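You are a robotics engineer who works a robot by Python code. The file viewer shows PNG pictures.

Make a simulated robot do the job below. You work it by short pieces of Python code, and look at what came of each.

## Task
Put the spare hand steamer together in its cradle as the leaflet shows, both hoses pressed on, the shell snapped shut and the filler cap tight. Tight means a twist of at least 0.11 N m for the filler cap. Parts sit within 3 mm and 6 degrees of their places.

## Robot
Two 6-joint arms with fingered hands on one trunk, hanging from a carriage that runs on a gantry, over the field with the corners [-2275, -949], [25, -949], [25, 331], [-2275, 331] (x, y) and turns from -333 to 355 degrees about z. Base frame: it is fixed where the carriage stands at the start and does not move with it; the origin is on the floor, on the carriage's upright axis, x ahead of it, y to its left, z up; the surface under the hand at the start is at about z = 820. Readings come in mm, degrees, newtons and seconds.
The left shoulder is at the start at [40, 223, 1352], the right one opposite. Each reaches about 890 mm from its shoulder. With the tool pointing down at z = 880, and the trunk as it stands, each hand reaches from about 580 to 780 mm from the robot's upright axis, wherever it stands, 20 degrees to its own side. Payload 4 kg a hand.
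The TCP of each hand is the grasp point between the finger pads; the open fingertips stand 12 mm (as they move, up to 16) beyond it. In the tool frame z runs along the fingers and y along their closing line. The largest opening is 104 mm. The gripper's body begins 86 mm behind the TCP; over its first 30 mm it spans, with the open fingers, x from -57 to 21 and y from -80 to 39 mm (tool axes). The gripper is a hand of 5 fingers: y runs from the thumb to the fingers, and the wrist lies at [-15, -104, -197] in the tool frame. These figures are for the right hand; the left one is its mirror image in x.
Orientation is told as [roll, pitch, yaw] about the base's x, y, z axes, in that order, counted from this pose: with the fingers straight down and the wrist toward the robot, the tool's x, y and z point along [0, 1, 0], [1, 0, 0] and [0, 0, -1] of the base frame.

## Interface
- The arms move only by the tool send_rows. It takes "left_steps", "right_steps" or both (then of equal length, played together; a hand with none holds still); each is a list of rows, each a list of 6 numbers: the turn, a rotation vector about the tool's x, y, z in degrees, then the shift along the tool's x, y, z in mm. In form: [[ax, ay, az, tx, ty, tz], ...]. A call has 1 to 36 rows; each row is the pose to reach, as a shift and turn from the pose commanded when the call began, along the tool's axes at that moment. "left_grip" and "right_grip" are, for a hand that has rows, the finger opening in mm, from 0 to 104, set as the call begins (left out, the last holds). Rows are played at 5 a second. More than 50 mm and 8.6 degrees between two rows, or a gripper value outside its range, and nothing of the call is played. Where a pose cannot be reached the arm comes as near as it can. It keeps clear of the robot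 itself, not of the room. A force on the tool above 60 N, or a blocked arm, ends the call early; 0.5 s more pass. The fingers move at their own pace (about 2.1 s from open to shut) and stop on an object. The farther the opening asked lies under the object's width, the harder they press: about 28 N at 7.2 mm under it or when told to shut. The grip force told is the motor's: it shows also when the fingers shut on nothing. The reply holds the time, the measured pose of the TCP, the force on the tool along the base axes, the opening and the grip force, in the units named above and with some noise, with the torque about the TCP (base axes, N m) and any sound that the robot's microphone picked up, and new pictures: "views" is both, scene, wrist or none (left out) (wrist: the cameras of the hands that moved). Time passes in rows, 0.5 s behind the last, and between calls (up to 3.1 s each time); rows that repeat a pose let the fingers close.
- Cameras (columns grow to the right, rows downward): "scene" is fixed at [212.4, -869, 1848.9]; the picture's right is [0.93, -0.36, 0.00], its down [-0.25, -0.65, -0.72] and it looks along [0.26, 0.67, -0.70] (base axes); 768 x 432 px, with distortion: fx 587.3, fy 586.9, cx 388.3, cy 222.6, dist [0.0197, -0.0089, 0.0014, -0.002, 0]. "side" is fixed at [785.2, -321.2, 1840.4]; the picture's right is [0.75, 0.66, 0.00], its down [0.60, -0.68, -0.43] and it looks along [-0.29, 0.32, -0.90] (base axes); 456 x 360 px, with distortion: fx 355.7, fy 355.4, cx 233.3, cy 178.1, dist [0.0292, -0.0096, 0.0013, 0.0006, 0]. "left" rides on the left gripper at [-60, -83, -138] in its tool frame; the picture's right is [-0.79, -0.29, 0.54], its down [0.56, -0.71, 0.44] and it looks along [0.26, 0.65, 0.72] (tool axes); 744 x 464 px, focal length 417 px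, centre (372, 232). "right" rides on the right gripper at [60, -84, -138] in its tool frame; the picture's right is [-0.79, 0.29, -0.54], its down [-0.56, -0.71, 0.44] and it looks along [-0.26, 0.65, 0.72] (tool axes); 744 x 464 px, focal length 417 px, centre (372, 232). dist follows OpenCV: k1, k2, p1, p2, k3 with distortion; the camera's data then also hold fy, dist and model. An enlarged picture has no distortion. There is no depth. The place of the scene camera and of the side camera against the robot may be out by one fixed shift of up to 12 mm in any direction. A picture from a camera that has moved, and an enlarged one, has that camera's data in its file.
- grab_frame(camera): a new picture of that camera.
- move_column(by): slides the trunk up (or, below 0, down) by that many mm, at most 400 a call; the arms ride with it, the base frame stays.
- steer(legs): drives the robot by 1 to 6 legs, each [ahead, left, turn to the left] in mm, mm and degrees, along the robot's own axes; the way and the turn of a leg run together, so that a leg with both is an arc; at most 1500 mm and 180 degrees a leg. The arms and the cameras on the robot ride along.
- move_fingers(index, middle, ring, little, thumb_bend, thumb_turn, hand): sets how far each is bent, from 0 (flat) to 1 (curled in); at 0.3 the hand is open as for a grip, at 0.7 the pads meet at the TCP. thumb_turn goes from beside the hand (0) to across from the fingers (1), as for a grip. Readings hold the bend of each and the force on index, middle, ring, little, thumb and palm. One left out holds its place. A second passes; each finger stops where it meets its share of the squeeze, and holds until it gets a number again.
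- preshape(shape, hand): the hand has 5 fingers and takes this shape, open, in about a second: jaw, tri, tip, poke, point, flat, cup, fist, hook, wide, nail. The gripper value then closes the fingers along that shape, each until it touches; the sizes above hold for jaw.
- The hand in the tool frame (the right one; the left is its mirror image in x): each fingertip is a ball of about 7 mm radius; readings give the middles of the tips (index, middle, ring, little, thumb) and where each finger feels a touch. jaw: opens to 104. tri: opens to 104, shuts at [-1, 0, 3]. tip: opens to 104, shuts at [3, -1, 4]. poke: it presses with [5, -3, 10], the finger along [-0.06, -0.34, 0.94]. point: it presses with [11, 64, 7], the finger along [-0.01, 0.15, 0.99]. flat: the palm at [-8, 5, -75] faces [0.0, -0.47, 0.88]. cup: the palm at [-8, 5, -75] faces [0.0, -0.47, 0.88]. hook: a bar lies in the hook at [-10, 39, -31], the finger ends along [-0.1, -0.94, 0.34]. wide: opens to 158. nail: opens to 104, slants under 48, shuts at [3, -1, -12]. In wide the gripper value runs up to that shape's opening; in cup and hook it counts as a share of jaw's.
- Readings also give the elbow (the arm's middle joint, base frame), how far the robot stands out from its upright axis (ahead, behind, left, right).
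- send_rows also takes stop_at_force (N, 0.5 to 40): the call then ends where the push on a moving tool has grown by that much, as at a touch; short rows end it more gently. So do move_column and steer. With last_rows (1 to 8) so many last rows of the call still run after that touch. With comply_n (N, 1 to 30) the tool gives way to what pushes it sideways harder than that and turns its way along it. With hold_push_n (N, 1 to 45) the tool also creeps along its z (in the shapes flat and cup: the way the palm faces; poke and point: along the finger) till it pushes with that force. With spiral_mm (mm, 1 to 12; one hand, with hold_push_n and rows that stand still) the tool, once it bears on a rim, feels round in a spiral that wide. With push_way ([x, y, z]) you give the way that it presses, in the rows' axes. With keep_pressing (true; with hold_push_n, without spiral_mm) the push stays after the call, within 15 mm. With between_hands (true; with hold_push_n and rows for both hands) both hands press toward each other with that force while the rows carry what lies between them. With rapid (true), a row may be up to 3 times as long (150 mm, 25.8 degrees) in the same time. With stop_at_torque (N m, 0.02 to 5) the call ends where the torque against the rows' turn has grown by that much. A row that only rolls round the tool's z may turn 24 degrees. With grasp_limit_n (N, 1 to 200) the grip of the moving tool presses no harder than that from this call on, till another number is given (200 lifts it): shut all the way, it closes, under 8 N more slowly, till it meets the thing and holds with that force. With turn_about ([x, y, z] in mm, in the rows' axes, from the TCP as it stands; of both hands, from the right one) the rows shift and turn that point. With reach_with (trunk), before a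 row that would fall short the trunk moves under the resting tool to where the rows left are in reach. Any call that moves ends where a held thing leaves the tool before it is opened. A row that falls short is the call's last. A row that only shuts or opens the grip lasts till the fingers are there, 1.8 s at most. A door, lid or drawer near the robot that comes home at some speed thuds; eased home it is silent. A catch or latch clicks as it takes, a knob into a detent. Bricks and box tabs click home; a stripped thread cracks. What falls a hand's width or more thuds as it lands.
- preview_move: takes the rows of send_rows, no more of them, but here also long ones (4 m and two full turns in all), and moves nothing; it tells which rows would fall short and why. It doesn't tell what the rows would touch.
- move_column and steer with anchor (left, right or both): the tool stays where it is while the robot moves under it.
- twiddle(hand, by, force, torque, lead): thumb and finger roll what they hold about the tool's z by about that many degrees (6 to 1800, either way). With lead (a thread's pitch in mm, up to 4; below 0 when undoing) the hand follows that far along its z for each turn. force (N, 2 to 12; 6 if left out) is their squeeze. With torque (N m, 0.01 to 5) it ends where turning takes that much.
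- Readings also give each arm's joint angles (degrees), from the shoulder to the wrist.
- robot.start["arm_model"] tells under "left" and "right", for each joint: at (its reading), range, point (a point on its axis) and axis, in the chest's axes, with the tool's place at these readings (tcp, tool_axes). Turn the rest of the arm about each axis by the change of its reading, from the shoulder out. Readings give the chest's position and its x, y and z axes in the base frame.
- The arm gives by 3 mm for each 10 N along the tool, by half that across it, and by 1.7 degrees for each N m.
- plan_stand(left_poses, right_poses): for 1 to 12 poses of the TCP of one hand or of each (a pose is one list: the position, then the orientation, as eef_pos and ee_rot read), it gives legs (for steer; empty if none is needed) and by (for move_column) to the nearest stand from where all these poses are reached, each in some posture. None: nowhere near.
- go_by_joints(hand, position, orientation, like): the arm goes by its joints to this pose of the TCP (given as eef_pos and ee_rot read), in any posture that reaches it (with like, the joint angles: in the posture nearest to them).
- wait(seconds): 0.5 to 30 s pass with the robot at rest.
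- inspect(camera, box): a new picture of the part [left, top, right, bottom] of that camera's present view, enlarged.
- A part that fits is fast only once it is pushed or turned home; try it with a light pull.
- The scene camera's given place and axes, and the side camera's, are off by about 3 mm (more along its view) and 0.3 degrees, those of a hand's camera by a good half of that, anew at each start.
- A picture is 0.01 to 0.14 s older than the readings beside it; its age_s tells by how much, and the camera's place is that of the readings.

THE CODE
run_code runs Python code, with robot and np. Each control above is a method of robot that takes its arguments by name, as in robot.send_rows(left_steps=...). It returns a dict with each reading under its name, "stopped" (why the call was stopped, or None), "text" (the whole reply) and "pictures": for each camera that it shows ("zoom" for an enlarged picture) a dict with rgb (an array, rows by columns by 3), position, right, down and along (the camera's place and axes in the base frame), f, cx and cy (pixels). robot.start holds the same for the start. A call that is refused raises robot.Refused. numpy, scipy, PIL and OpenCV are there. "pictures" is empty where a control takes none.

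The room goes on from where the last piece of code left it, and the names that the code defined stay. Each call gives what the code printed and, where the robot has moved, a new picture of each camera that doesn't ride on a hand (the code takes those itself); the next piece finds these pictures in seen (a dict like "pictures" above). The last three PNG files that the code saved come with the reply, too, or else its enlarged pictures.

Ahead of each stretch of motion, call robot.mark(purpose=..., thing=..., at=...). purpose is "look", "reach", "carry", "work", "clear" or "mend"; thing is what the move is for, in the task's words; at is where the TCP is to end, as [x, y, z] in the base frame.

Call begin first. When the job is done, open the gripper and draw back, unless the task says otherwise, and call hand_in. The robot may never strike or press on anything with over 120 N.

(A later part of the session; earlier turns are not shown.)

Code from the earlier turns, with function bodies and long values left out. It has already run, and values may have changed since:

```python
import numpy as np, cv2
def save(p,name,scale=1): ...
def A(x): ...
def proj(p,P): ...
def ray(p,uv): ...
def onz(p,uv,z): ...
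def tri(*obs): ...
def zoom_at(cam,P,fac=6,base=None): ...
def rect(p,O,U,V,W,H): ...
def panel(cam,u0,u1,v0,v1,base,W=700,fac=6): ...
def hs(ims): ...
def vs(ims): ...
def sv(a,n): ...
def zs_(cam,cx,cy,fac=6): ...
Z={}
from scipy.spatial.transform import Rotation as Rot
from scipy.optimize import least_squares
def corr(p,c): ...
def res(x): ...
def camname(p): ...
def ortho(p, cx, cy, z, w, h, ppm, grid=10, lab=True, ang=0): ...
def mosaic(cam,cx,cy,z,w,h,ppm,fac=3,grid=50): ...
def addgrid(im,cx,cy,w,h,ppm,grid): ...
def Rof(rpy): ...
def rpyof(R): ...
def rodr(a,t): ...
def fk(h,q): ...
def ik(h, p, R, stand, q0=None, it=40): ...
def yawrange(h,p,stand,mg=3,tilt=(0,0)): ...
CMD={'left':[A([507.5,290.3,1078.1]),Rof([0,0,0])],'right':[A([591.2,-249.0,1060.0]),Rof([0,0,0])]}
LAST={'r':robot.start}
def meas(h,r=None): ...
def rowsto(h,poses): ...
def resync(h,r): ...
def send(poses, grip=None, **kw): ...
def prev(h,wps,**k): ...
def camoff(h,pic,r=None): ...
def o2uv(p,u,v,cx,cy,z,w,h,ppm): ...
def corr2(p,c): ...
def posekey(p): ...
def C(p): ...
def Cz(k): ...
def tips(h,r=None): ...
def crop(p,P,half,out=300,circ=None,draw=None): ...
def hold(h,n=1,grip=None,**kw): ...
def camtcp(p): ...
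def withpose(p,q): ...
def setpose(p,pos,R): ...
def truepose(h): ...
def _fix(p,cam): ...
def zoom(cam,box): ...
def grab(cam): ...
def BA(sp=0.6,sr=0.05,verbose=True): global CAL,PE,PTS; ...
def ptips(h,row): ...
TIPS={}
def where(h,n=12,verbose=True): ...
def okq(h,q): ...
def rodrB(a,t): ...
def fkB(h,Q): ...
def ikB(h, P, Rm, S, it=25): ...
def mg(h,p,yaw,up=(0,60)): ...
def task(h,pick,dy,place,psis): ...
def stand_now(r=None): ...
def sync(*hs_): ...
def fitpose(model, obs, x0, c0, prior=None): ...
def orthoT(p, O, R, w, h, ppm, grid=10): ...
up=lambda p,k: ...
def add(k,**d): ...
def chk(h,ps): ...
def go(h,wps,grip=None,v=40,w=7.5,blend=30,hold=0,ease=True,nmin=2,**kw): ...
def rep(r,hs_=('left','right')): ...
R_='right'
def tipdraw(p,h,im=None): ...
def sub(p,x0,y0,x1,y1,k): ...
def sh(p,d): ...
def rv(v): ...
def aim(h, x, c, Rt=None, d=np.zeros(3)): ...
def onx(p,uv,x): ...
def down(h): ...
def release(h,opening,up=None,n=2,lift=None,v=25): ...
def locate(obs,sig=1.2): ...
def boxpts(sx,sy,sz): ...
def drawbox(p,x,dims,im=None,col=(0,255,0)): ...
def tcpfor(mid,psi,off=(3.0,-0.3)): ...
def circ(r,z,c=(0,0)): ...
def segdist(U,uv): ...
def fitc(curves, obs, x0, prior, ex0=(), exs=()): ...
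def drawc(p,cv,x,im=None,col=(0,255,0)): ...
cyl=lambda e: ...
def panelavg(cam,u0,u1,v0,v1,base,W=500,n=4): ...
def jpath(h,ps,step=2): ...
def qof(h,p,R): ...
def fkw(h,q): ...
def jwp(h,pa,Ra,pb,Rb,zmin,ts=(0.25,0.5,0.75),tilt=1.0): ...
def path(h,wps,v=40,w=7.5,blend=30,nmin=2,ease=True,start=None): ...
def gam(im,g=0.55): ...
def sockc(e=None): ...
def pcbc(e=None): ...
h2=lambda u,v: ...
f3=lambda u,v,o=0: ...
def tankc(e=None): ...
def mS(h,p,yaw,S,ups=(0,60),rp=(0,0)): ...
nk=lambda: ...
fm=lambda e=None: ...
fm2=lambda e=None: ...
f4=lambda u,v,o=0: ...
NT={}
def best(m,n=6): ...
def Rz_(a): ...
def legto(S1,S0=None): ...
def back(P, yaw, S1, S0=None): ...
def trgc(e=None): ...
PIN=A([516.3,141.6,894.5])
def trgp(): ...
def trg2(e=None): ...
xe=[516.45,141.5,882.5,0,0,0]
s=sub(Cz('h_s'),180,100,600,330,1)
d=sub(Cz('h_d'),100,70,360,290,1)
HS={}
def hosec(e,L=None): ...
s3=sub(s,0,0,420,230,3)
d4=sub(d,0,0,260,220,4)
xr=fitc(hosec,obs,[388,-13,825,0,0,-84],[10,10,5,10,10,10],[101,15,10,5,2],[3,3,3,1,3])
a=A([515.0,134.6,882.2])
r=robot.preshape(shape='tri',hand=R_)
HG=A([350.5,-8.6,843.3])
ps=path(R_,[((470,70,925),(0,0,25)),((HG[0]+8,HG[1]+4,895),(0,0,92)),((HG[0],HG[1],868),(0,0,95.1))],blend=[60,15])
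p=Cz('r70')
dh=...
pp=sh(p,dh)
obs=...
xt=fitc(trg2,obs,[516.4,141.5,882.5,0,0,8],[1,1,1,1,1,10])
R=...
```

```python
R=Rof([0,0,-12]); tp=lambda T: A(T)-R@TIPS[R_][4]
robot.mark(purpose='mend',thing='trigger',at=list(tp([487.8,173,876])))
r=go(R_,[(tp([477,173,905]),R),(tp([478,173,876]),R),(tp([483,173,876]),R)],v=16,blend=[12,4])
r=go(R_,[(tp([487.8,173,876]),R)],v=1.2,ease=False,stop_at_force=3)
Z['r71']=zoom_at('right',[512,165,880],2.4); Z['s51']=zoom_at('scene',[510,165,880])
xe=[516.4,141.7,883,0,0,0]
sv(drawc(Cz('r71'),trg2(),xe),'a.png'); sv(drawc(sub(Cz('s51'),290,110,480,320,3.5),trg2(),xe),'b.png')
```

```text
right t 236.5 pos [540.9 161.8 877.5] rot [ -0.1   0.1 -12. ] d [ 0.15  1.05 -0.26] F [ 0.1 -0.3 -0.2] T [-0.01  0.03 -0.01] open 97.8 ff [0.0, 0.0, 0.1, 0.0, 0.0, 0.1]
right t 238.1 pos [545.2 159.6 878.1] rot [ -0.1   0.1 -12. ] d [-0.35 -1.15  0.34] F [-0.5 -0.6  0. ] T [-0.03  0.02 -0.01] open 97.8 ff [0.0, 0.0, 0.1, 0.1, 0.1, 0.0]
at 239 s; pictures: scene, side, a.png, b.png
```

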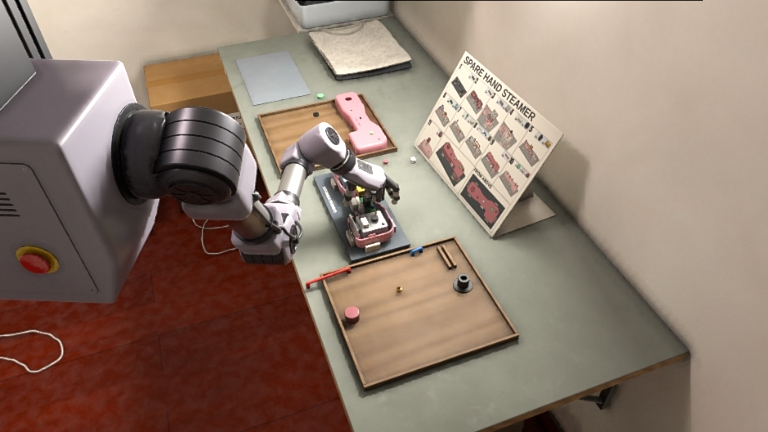

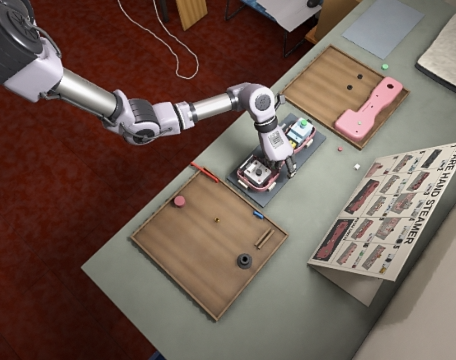

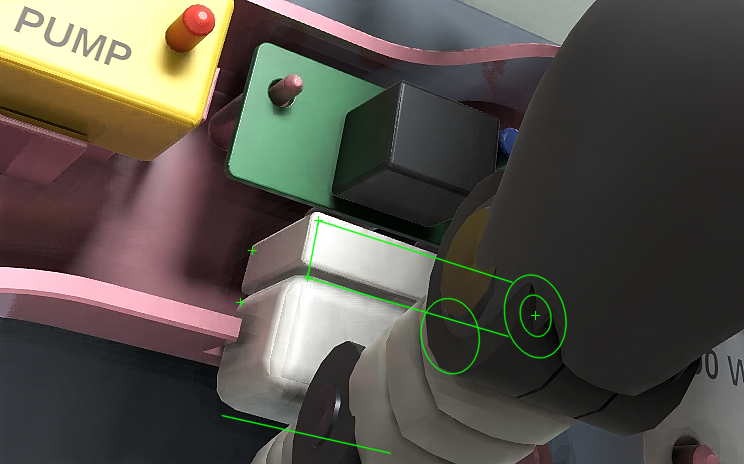

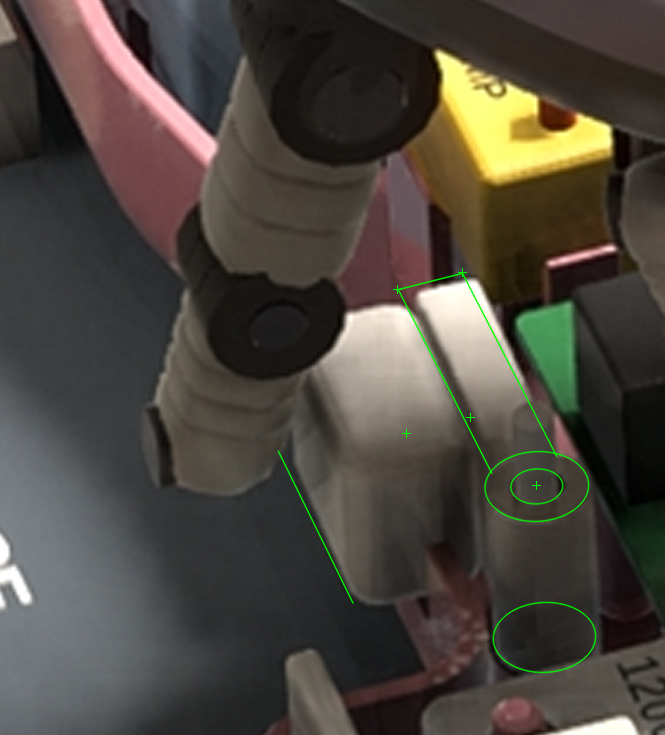

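```python
robot.mark(purpose='reach',thing='red hose',at=list(HG))
p0=CMD[R_][0]
r=go(R_,[(p0+A([-7,0,6]),None),(p0+A([-12,-4,50]),(0,0,-10))],v=20,blend=8)
r=go(R_,[((470,70,927),(0,0,30)),((HG[0]+8,HG[1]+4,895),(0,0,92)),((HG[0],HG[1],866),(0,0,95.1))],grip=26,blend=[60,15])
Z['r72']=zoom_at('right',[370,-8,840],2); Z['s52']=zoom_at('scene',[365,-8,845]); Z['d53']=zoom_at('side',[520,165,880]); Z['d54']=zoom_at('side',[365,-8,845])
hc=hosec(xr[6:])
sv(drawc(Cz('r72'),hc,xr),'a.png'); sv(hs([drawc(Cz('s52'),hc,xr),drawc(Cz('d54'),hc,xr)]),'b.png'); sv(drawc(sub(Cz('d53'),110,60,340,290,4),trg2(),xe),'c.png')
```

```text
right t 241.1 pos [533.7 156.8 927.4] rot [ 0.2 -0.1 -9.9] d [ 0.15  0.05 -0.36] F [ 1.2 -0.2 -0.9] T [ 0.01  0.01 -0.03] open 97.8 ff [0.1, 0.1, 0.1, 0.1, 0.1, 0.0]
right t 245.1 pos [351.4 -10.5 867.2] rot [-0.1  0.  95.2] d [ 0.9 -1.9  1.2] F [-0.5 -0.5  1. ] T [ 0.04 -0.02 -0.02] open 27.5 ff [0.0, 0.0, 0.1, 0.0, 0.0, 0.0]
at 245 s; pictures: scene, side, a.png, b.png, c.png
```

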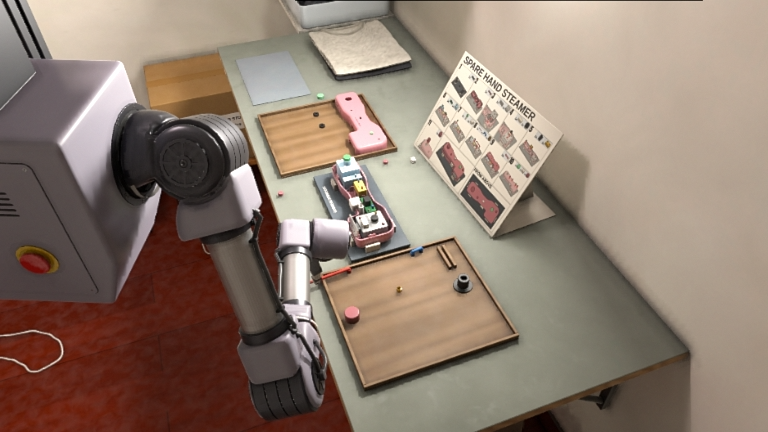

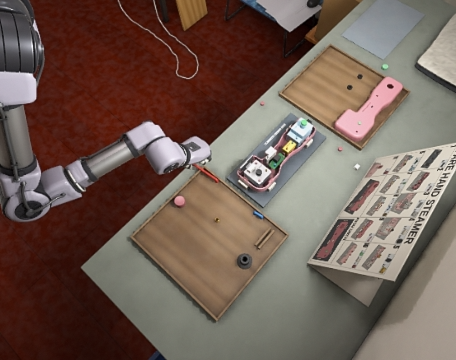

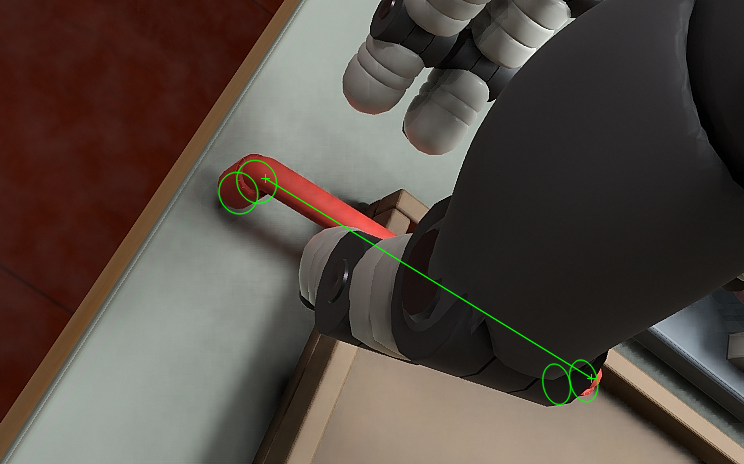

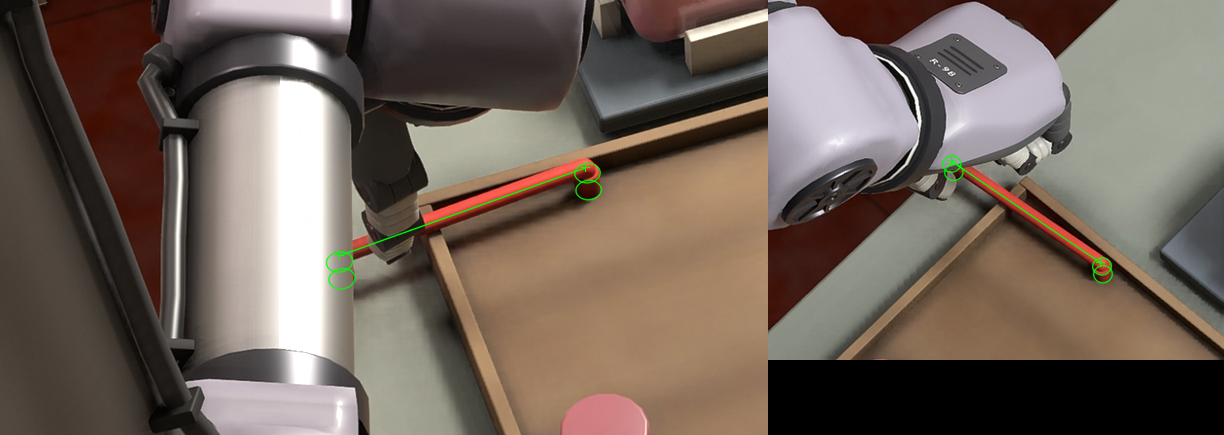

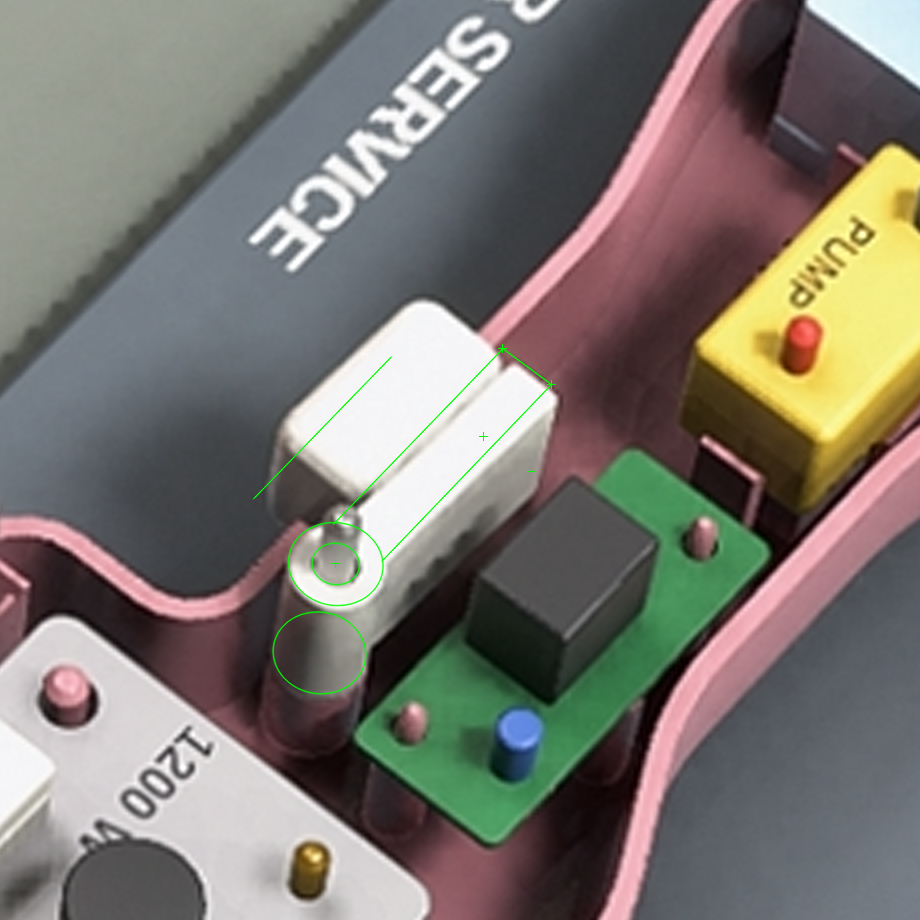

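```python
p=Cz('r72')
dh=locate([(p,HS['corner'],(402,189)),(p,xr[:3]+rv(xr[3:6])@A([0,-50.2,0]),(238,188))])
q=HG-A([dh[0],dh[1],0])*0.8
r=go(R_,[((q[0],q[1],855),None),(q,None)],v=9,blend=4,stop_at_force=4)
r=hold(R_,1,grip=0,grasp_limit_n=16)
Z['r73']=zoom_at('right',[360,-8,840],2); Z['s53']=zoom_at('scene',[385,-8,845]); Z['d55']=zoom_at('side',[385,-8,845])
sv(drawc(Cz('r73'),hc,xr),'a.png'); sv(hs([drawc(Cz('s53'),hc,xr),drawc(Cz('d55'),hc,xr)]),'b.png')
```

```text
hand off [ 0.7  -1.08  0.59] res [0.3, 0.1, -0.2, -0.1]
right t 246.6 pos [350.8  -8.7 842.6] rot [ 0.   0.  95.1] d [ 0.86 -0.96 -0.7 ] F [ 0.  -0.2  0.5] T [ 0.01 -0.04 -0.02] open 27.5 ff [0.1, 0.0, 0.0, 0.0, 0.1, 0.0]
right t 248.5 pos [350.9  -8.7 842.9] rot [-0.1  0.  95.1] d [ 0.96 -0.96 -0.4 ] F [0.7 0.4 0. ] T [ 0.    0.02 -0.02] open 0.4 ff [8.6, 6.8, 0.0, 0.0, 15.5, 0.0]
   >  {'right_mean force': [-0.16, 0.0, 0.01], 'right_touch': [[6.1, 1.6, 3.5], [-10.0, -0.3, 3.4], None, None, [-0.4, -5.8, 3.5]]}
at 248 s; pictures: scene, side, a.png, b.png
```

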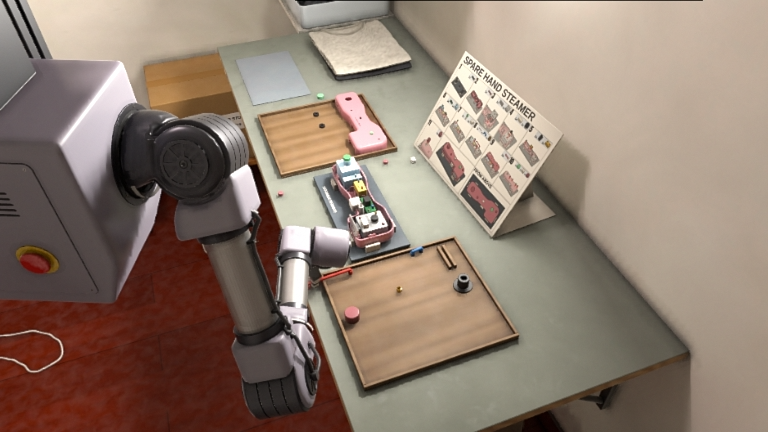

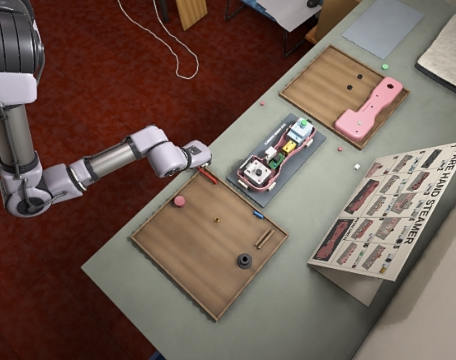

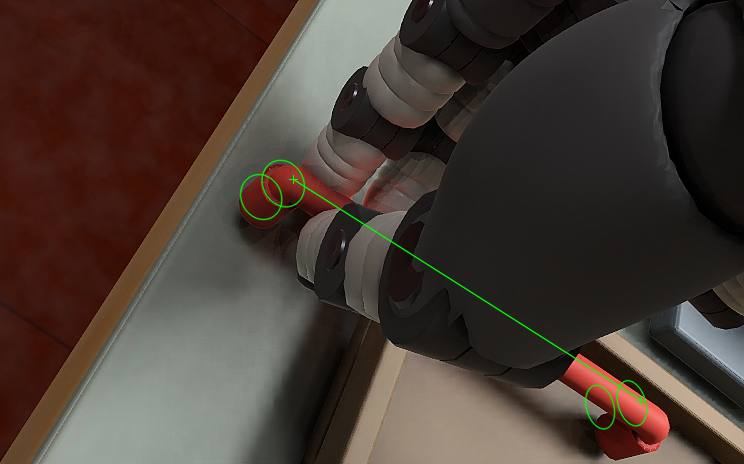

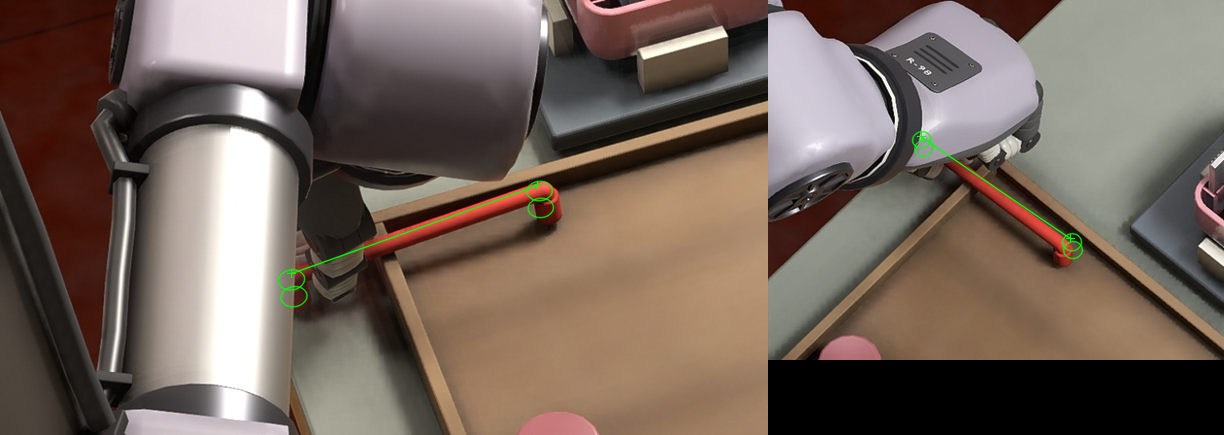

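```python
Z['r74']=zoom_at('right',[337,-11,835],6); Z['r75']=zoom_at('right',[436,-9,838],6)
sv(hs([Z['r74']['rgb'],Z['r75']['rgb']]),'a.png')
s=sub(Cz('s53'),480,150,600,260,6); d=sub(Cz('d55'),240,195,350,305,6)
sv(hs([s['rgb'],d['rgb']]),'b.png')
```

```text
at 248 s; pictures: a.png, b.png
```

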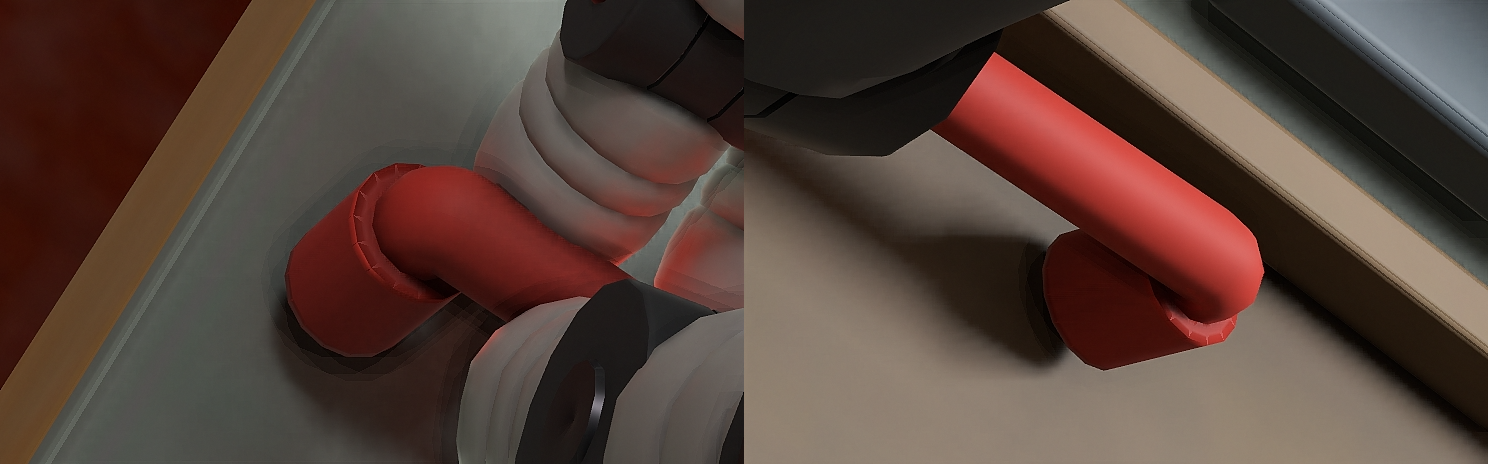

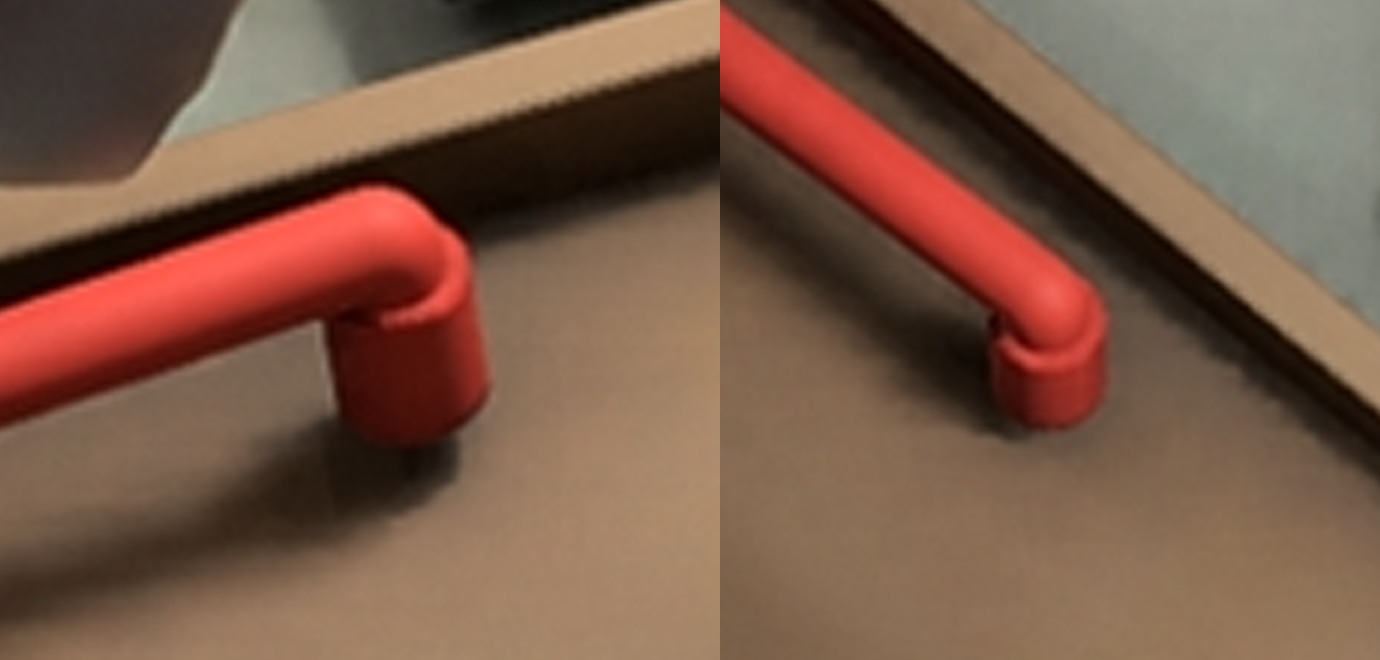

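```python
def sd_cyl(P,c,r,z0,z1):
    a=np.hypot(P[...,0]-c[0],P[...,1]-c[1])-r; b=np.abs(P[...,2]-(z0+z1)/2)-(z1-z0)/2
    return np.minimum(np.maximum(a,b),0)+np.hypot(np.maximum(a,0),np.maximum(b,0))
def sd_cap(P,a,b,r):
    a=A(a);b=A(b); t=np.clip((P-a)@(b-a)/((b-a)@(b-a)),0,1); return np.linalg.norm(P-a-t[...,None]*(b-a),axis=-1)-r
def sd_hose(P,e):
    L,hb,hc,rc,ins,rt=e; Q=P.copy(); Q[...,1]=np.abs(Q[...,1])
    k=0.293
    pts=[(0,L/2,hc-1),(0,L/2,hb-ins),(0,L/2-ins*k,hb-ins*k),(0,L/2-ins,hb),(0,-1,hb)]
    return np.min([sd_cyl(Q,(0,L/2),rc-0.4,0.4,hc-0.4)-0.4]+[sd_cap(Q,a,b,rt) for a,b in zip(pts[:-1],pts[1:])],0)
def rays(p,U):
    U=A(U); x=(U[:,0]-p['cx'])/p['f']; y=(U[:,1]-p['cy'])/p.get('fy',p['f'])
    if p.get('dist') is not None:
        q=cv2.undistortPoints(np.stack([x,y],1)[:,None,:],np.eye(3),A(p['dist']))[:,0]; x,y=q[:,0],q[:,1]
    D=A(p['along'])+x[:,None]*A(p['right'])+y[:,None]*A(p['down']); return D/np.linalg.norm(D,axis=1)[:,None]
def raymin(sdf,o,D,x,e,span):
    R=rv(x[3:6]); ol=(A(o)-x[:3])@R; Dl=D@R
    t0=-(Dl@ol); T=t0[:,None]+np.linspace(-span,span,61)[None]
    for it in range(3):
        v=sdf(ol+T[...,None]*Dl[:,None,:],e); i=v.argmin(1); tc=T[np.arange(len(T)),i]; st=T[0,1]-T[0,0]
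        T=tc[:,None]+np.linspace(-st,st,11)[None]
    return v.min(1)
def redmask(p):
    a=cv2.GaussianBlur(np.asarray(p['rgb']).astype('float32'),(0,0),1.0); return (a[...,0]-np.maximum(a[...,1],a[...,2]))/(a[...,0]+12)
def edgepts(f,thr,n=120):
    m=(f>thr).astype('uint8'); cs,_=cv2.findContours(m,cv2.RETR_LIST,cv2.CHAIN_APPROX_NONE); U=np.vstack([c[:,0] for c in cs if len(c)>25]).astype(float)
    H,W=m.shape; return U[(U[:,0]>1)&(U[:,0]<W-2)&(U[:,1]>1)&(U[:,1]<H-2)]
def silfit(sdf,views,x0,e0,prior,es,span=70,gate=(3,1.2,0.6),n=110):
    x=A(list(x0)+list(e0)); X0=x.copy(); pr=A(list(prior)+list(es))
    for g in gate:
        V=[]
        for p,U in views:
            U=U[::max(1,len(U)//900)]; D=rays(p,U); v=raymin(sdf,p['position'],D,x,x[6:],span); k=np.where(np.abs(v)<g)[0]; k=k[::max(1,len(k)//n)]; V.append((p,U[k],D[k]))
        f=lambda x: np.concatenate([raymin(sdf,p['position'],D,x,x[6:],span) for p,U,D in V if len(U)]+[(x-X0)/pr*0.5])
        s=least_squares(f,x,loss='soft_l1',f_scale=g/5,diff_step=None,max_nfev=12,jac=lambda x:(lambda f0:np.stack([(f(x+0.05*v)-f0)/0.05 for v in np.eye(len(x))],1))(f(x))); x=s.x
    print('sil',np.round(x,2),'rms %.2f'%np.sqrt(np.mean(s.fun**2)),[len(U) for p,U,D in V]); return x,V
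def sildraw(sdf,p,x,U=None,span=70,st=4):
    im=np.asarray(p['rgb']).astype('uint8').copy(); H,W=im.shape[:2]
    g=np.stack(np.meshgrid(np.arange(0,W,st),np.arange(0,H,st)),-1).reshape(-1,2).astype(float)
    v=raymin(sdf,p['position'],rays(p,g),x,x[6:],span).reshape(len(range(0,H,st)),-1).astype('float32')
    v=cv2.warpAffine(v,np.array([[st,0,0],[0,st,0]],float),(W,H),borderMode=cv2.BORDER_REPLICATE); cs,_=cv2.findContours((v<0).astype('uint8'),cv2.RETR_LIST,cv2.CHAIN_APPROX_NONE)
    cv2.drawContours(im,cs,-1,(0,255,0),1)
    if U is not None:
        for u in U: cv2.circle(im,(int(u[0]),int(u[1])),2,(0,255,255),-1)
    return im
import time; t=time.time()
dh=locate([(Cz('r73'),HS['corner'],proj(Cz('r73'),HS['corner']-A([0.8,-1,0]))[0])])
pics=[sh(Cz('r74'),dh),sh(Cz('r75'),dh),sub(Cz('s53'),350,150,600,290,3),sub(Cz('d55'),180,150,350,305,3)]
views=[(p,edgepts(redmask(p),0.5)) for p in pics]
xh,V=silfit(sd_hose,views,[386.4,-10,826,1,-1,-88.5],[100.6,14.2,10,4.85,4,3.5],[5,5,5,20,10,10],[1,1,1,.5,1,.5])
ims=[sildraw(sd_hose,p,xh,U) for p,U,D in V]; sv(vs([hs(ims[:2]),hs(ims[2:])]),'a.png'); print(time.time()-t)
```

```text
hand off [ 0.85 -0.81 -0.17] res [0.0, 0.1]
sil [387.97 -11.62 826.84  -0.93  -6.   -88.47  99.56  14.22  11.29   4.75   2.35   3.52] rms 0.22 [115, 117, 118, 116]
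5.852464199066162
at 248 s; pictures: a.png
```

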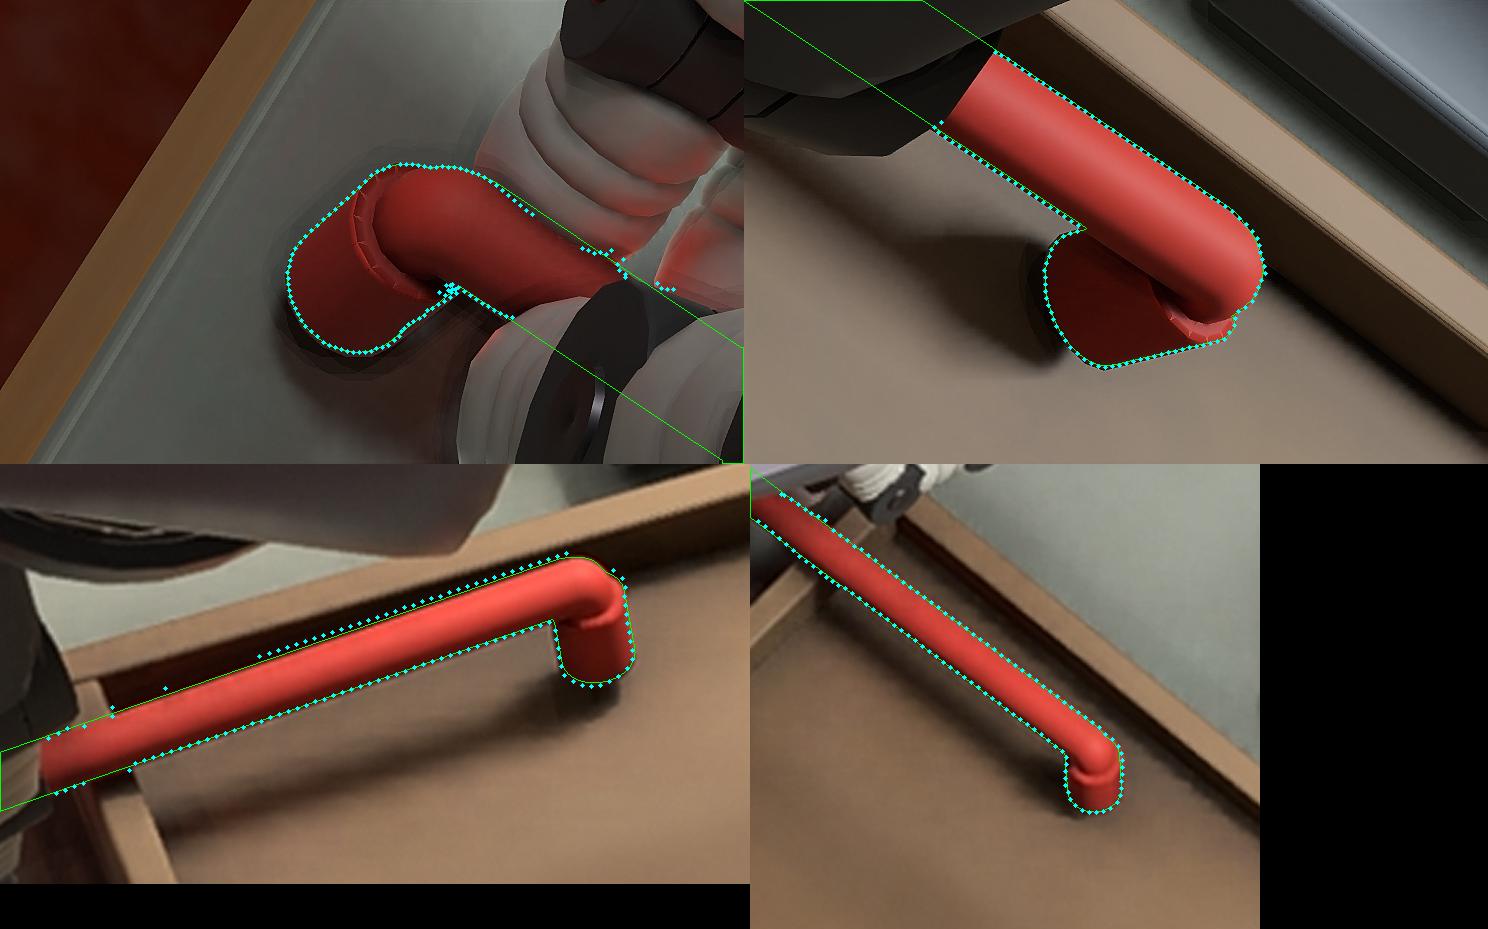

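```python
Z['np_s']=zoom_at('scene',[540,170,888]); Z['np_d']=zoom_at('side',[540,170,888])
s,d=Cz('np_s'),Cz('np_d')
NR=A([540.8,205.5,888.3]); NB=A([540.1,104.5,888.6]); NBl=A([540.6,233.6,888.3]); NTk=A([540.6,255.45,888.1])
sv(vs([hs([crop(pp_,P,8,300,2.3) for P in(NB,NR,NBl,NTk)]) for pp_ in(s,d)]),'a.png')
Rt=Rz_(180-0.35)
q,Rq=aim(R_,xh[:6],[540.45,155,893.8],Rt,dh); print(q,rpyof(Rq))
p0=CMD[R_][0]
wps=[((p0[0],p0[1],880),None),((430,70,932),(rpyof(Rq)[0]/2,rpyof(Rq)[1]/2,55)),(q+A([0,0,18]),Rq),(q,Rq)]
ps=path(R_,wps,blend=[18,70,9]); jpath(R_,ps); chk(R_,ps)
P0,R0=CMD[R_]; loc=[R0.T@(xh[:3]+rv(xh[3:6])@A([0,y,0])-P0-dh) for y in(-50,50)]
for P,R in ps[::2]: print([np.round(P+R@l) for l in loc])
```

```text
[542.47 191.92 912.56] [ 2.9  -4.66  3.18]
1 [350.  -8. 858.] 95 [-29.  15. 122.  28. -58. -25.] 0.0 22
3 [371.  12. 893.] 85 [-26.  15. 125.  21. -61. -11.] 0.0 19
5 [398.  39. 911.] 71 [-21.  12. 124.  11. -64.   2.] 0.0 20
7 [427.  68. 924.] 57 [-14.   8. 119.  -0. -67.  14.] 0.0 25
9 [457.  99. 930.] 43 [ -6.   4. 112. -11. -69.  26.] 0.0 27
11 [487. 132. 931.] 29 [  2.   2. 102. -22. -70.  39.] 0.0 25
13 [517. 165. 931.] 15 [ 11.   0.  89. -31. -72.  54.] 0.0 23
15 [542. 192. 925.] 3 [ 19.  -0.  75. -37. -74.  68.] 0.0 23
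16 [542. 192. 913.] 3 [ 19.  -0.  73. -37. -72.  69.] 0.0 23
[array([337., -12., 839.]), array([437.,  -9., 845.])]
[array([357.,  10., 874.]), array([456.,  -5., 879.])]
[array([385.,  41., 892.]), array([477.,   3., 896.])]
[array([414.,  74., 905.]), array([494.,  14., 908.])]
[array([446., 107., 911.]), array([509.,  30., 914.])]
[array([478., 143., 913.]), array([521.,  52., 914.])]
[array([512., 177., 912.]), array([531.,  79., 913.])]
[array([540., 205., 906.]), array([539., 105., 906.])]
at 248 s; pictures: scene, side, a.png
```

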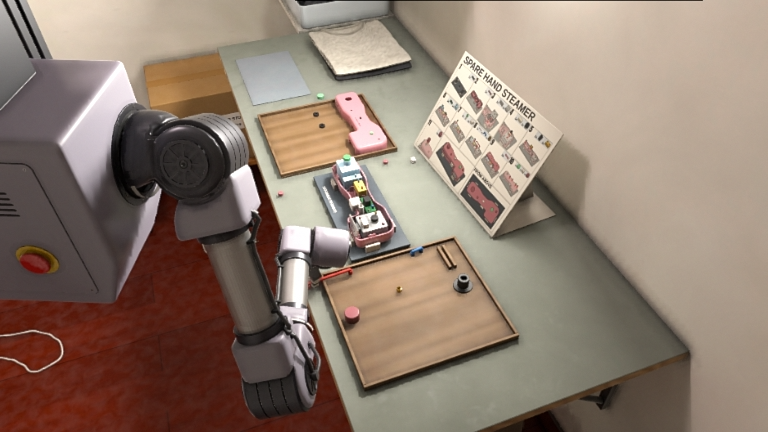

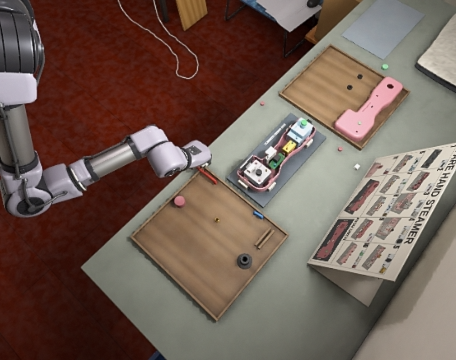

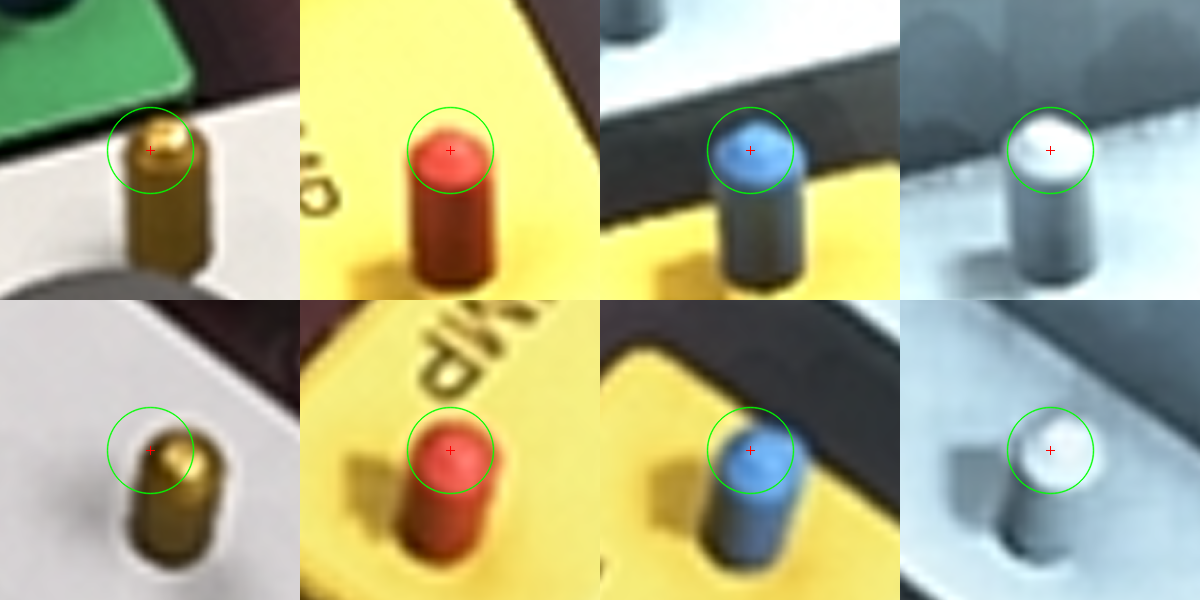

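```python
NB=A([541.4,105.6,888.2]); NR=A([541.0,206.0,888.0]); NBl=A([541.3,234.1,888.1]); NTk=A([540.8,256.0,888.1])
Rt=Rz_(180.2)
q,Rq=aim(R_,xh[:6],[541.2,155.8,893.8],Rt,dh)
robot.mark(purpose='carry',thing='red hose',at=list(q-A([0,0,14])))
r=go(R_,[((p0[0],p0[1],880),None),((430,70,932),(rpyof(Rq)[0]/2,rpyof(Rq)[1]/2,55)),(q+A([0,0,18]),Rq),(q,Rq)],blend=[18,70,9])
Z['r76']=zoom_at('right',[541,208,893],4); Z['r77']=zoom_at('right',[541,105,895],5); Z['s54']=zoom_at('scene',[541,150,895]); Z['d56']=zoom_at('side',[541,150,895])
xe=A([541.2,155.8,893.8,*np.degrees(Rot.from_matrix(Rt).as_rotvec()),*xh[6:]])
pics=[Cz('r76'),Cz('r77'),sub(Cz('s54'),280,100,500,330,3),sub(Cz('d56'),110,70,340,300,3)]
ims=[sildraw(sd_hose,p,xe) for p in pics]; sv(vs([hs(ims[:2]),hs(ims[2:])]),'a.png')
```

```text
right t 252.1 pos [542.8 192.5 911.9] rot [ 2.6 -4.5  3.9] d [-0.07 -0.25 -0.66] F [-0.2  0.5 -1.1] T [ 0.02 -0.03  0.  ] open 0.2 ff [8.9, 6.8, 0.1, 0.1, 15.7, 0.0]
   >  {'right_touch': [[5.7, 1.1, 3.7], [-10.4, -0.1, 3.9], None, None, [-0.4, -6.0, 2.8]]}
at 252 s; pictures: scene, side, a.png
```

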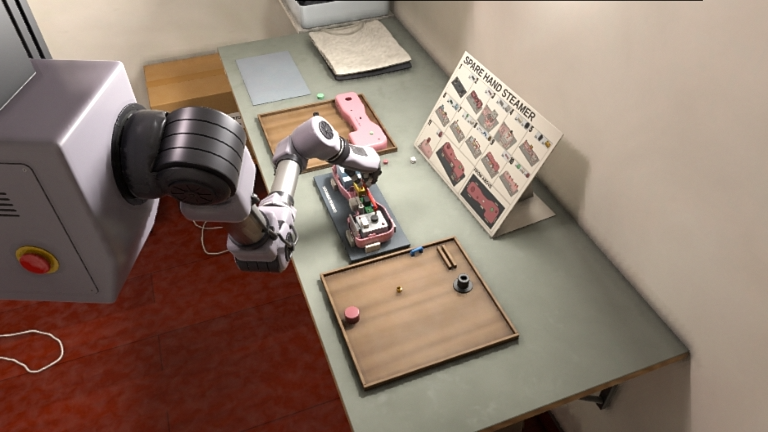

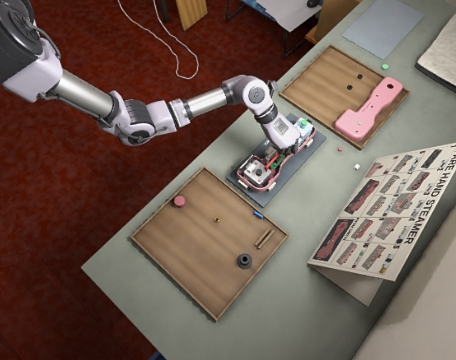

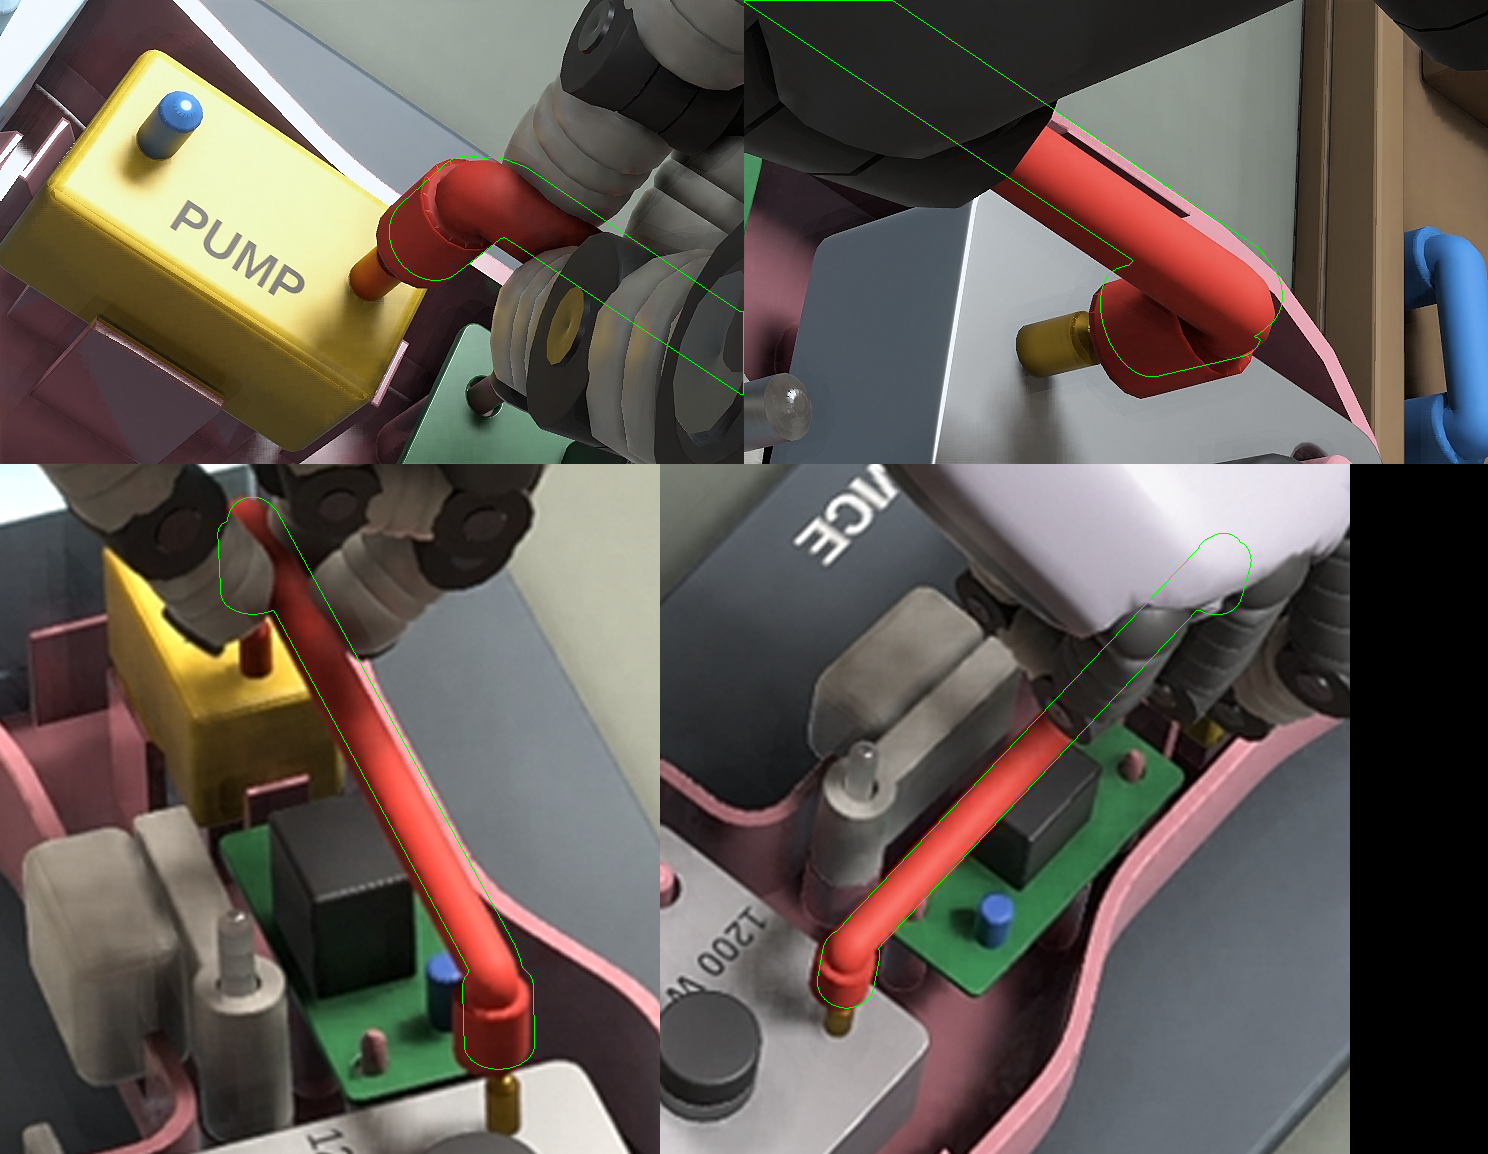

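```python
dh=locate([(pics[0],NBl,(182,109)),(pics[0],NR-A([0,0,8.6]),(369,281)),(pics[1],NB-A([0,0,8.6]),(1038-744,347)),(pics[1],PIN+A([0.3,0.2,-1]),(785-744,406))])
P=[sh(pics[0],dh),sh(pics[1],dh),pics[2],pics[3]]
def rm2(p):
    a=cv2.GaussianBlur(np.asarray(p['rgb']).astype('float32'),(0,0),1.0); return (a[...,0]-np.maximum(a[...,1],a[...,2]))/(a[...,0]+12)
views=[(p,edgepts(rm2(p),0.56)) for p in P]
x0=xe.copy(); x0[0]-=1; x0[2]-=0.7
xh2,V=silfit(sd_hose,views,x0[:6],xh[6:],[5,5,5,20,10,10],[.5,.2,.2,.1,.2,.1],gate=(1.5,0.8,0.5))
ims=[sildraw(sd_hose,p,xh2,U) for p,U,D in V]; sv(vs([hs(ims[:2]),hs(ims[2:])]),'a.png')
Rh=rv(xh2[3:6]); print([xh2[:3]+Rh@A([0,y,0]) for y in(-xh2[6]/2,xh2[6]/2)],Rh[:,2])
```

```text
hand off [ 0.23 -0.27 -0.77] res [0.2, -0.1, -0.2, 0.2, -0.1, 0.3, 0.1, -0.4]
sil [ 540.09  155.94  892.41   -2.34    0.43 -180.06  100.08   13.86   11.3     4.6     1.15    3.19] rms 0.28 [122, 113, 111, 114]
[array([540.15, 205.98, 892.65]), array([540.02, 105.9 , 892.17])] [ 0.03 -0.    1.  ]
at 252 s; pictures: a.png
```

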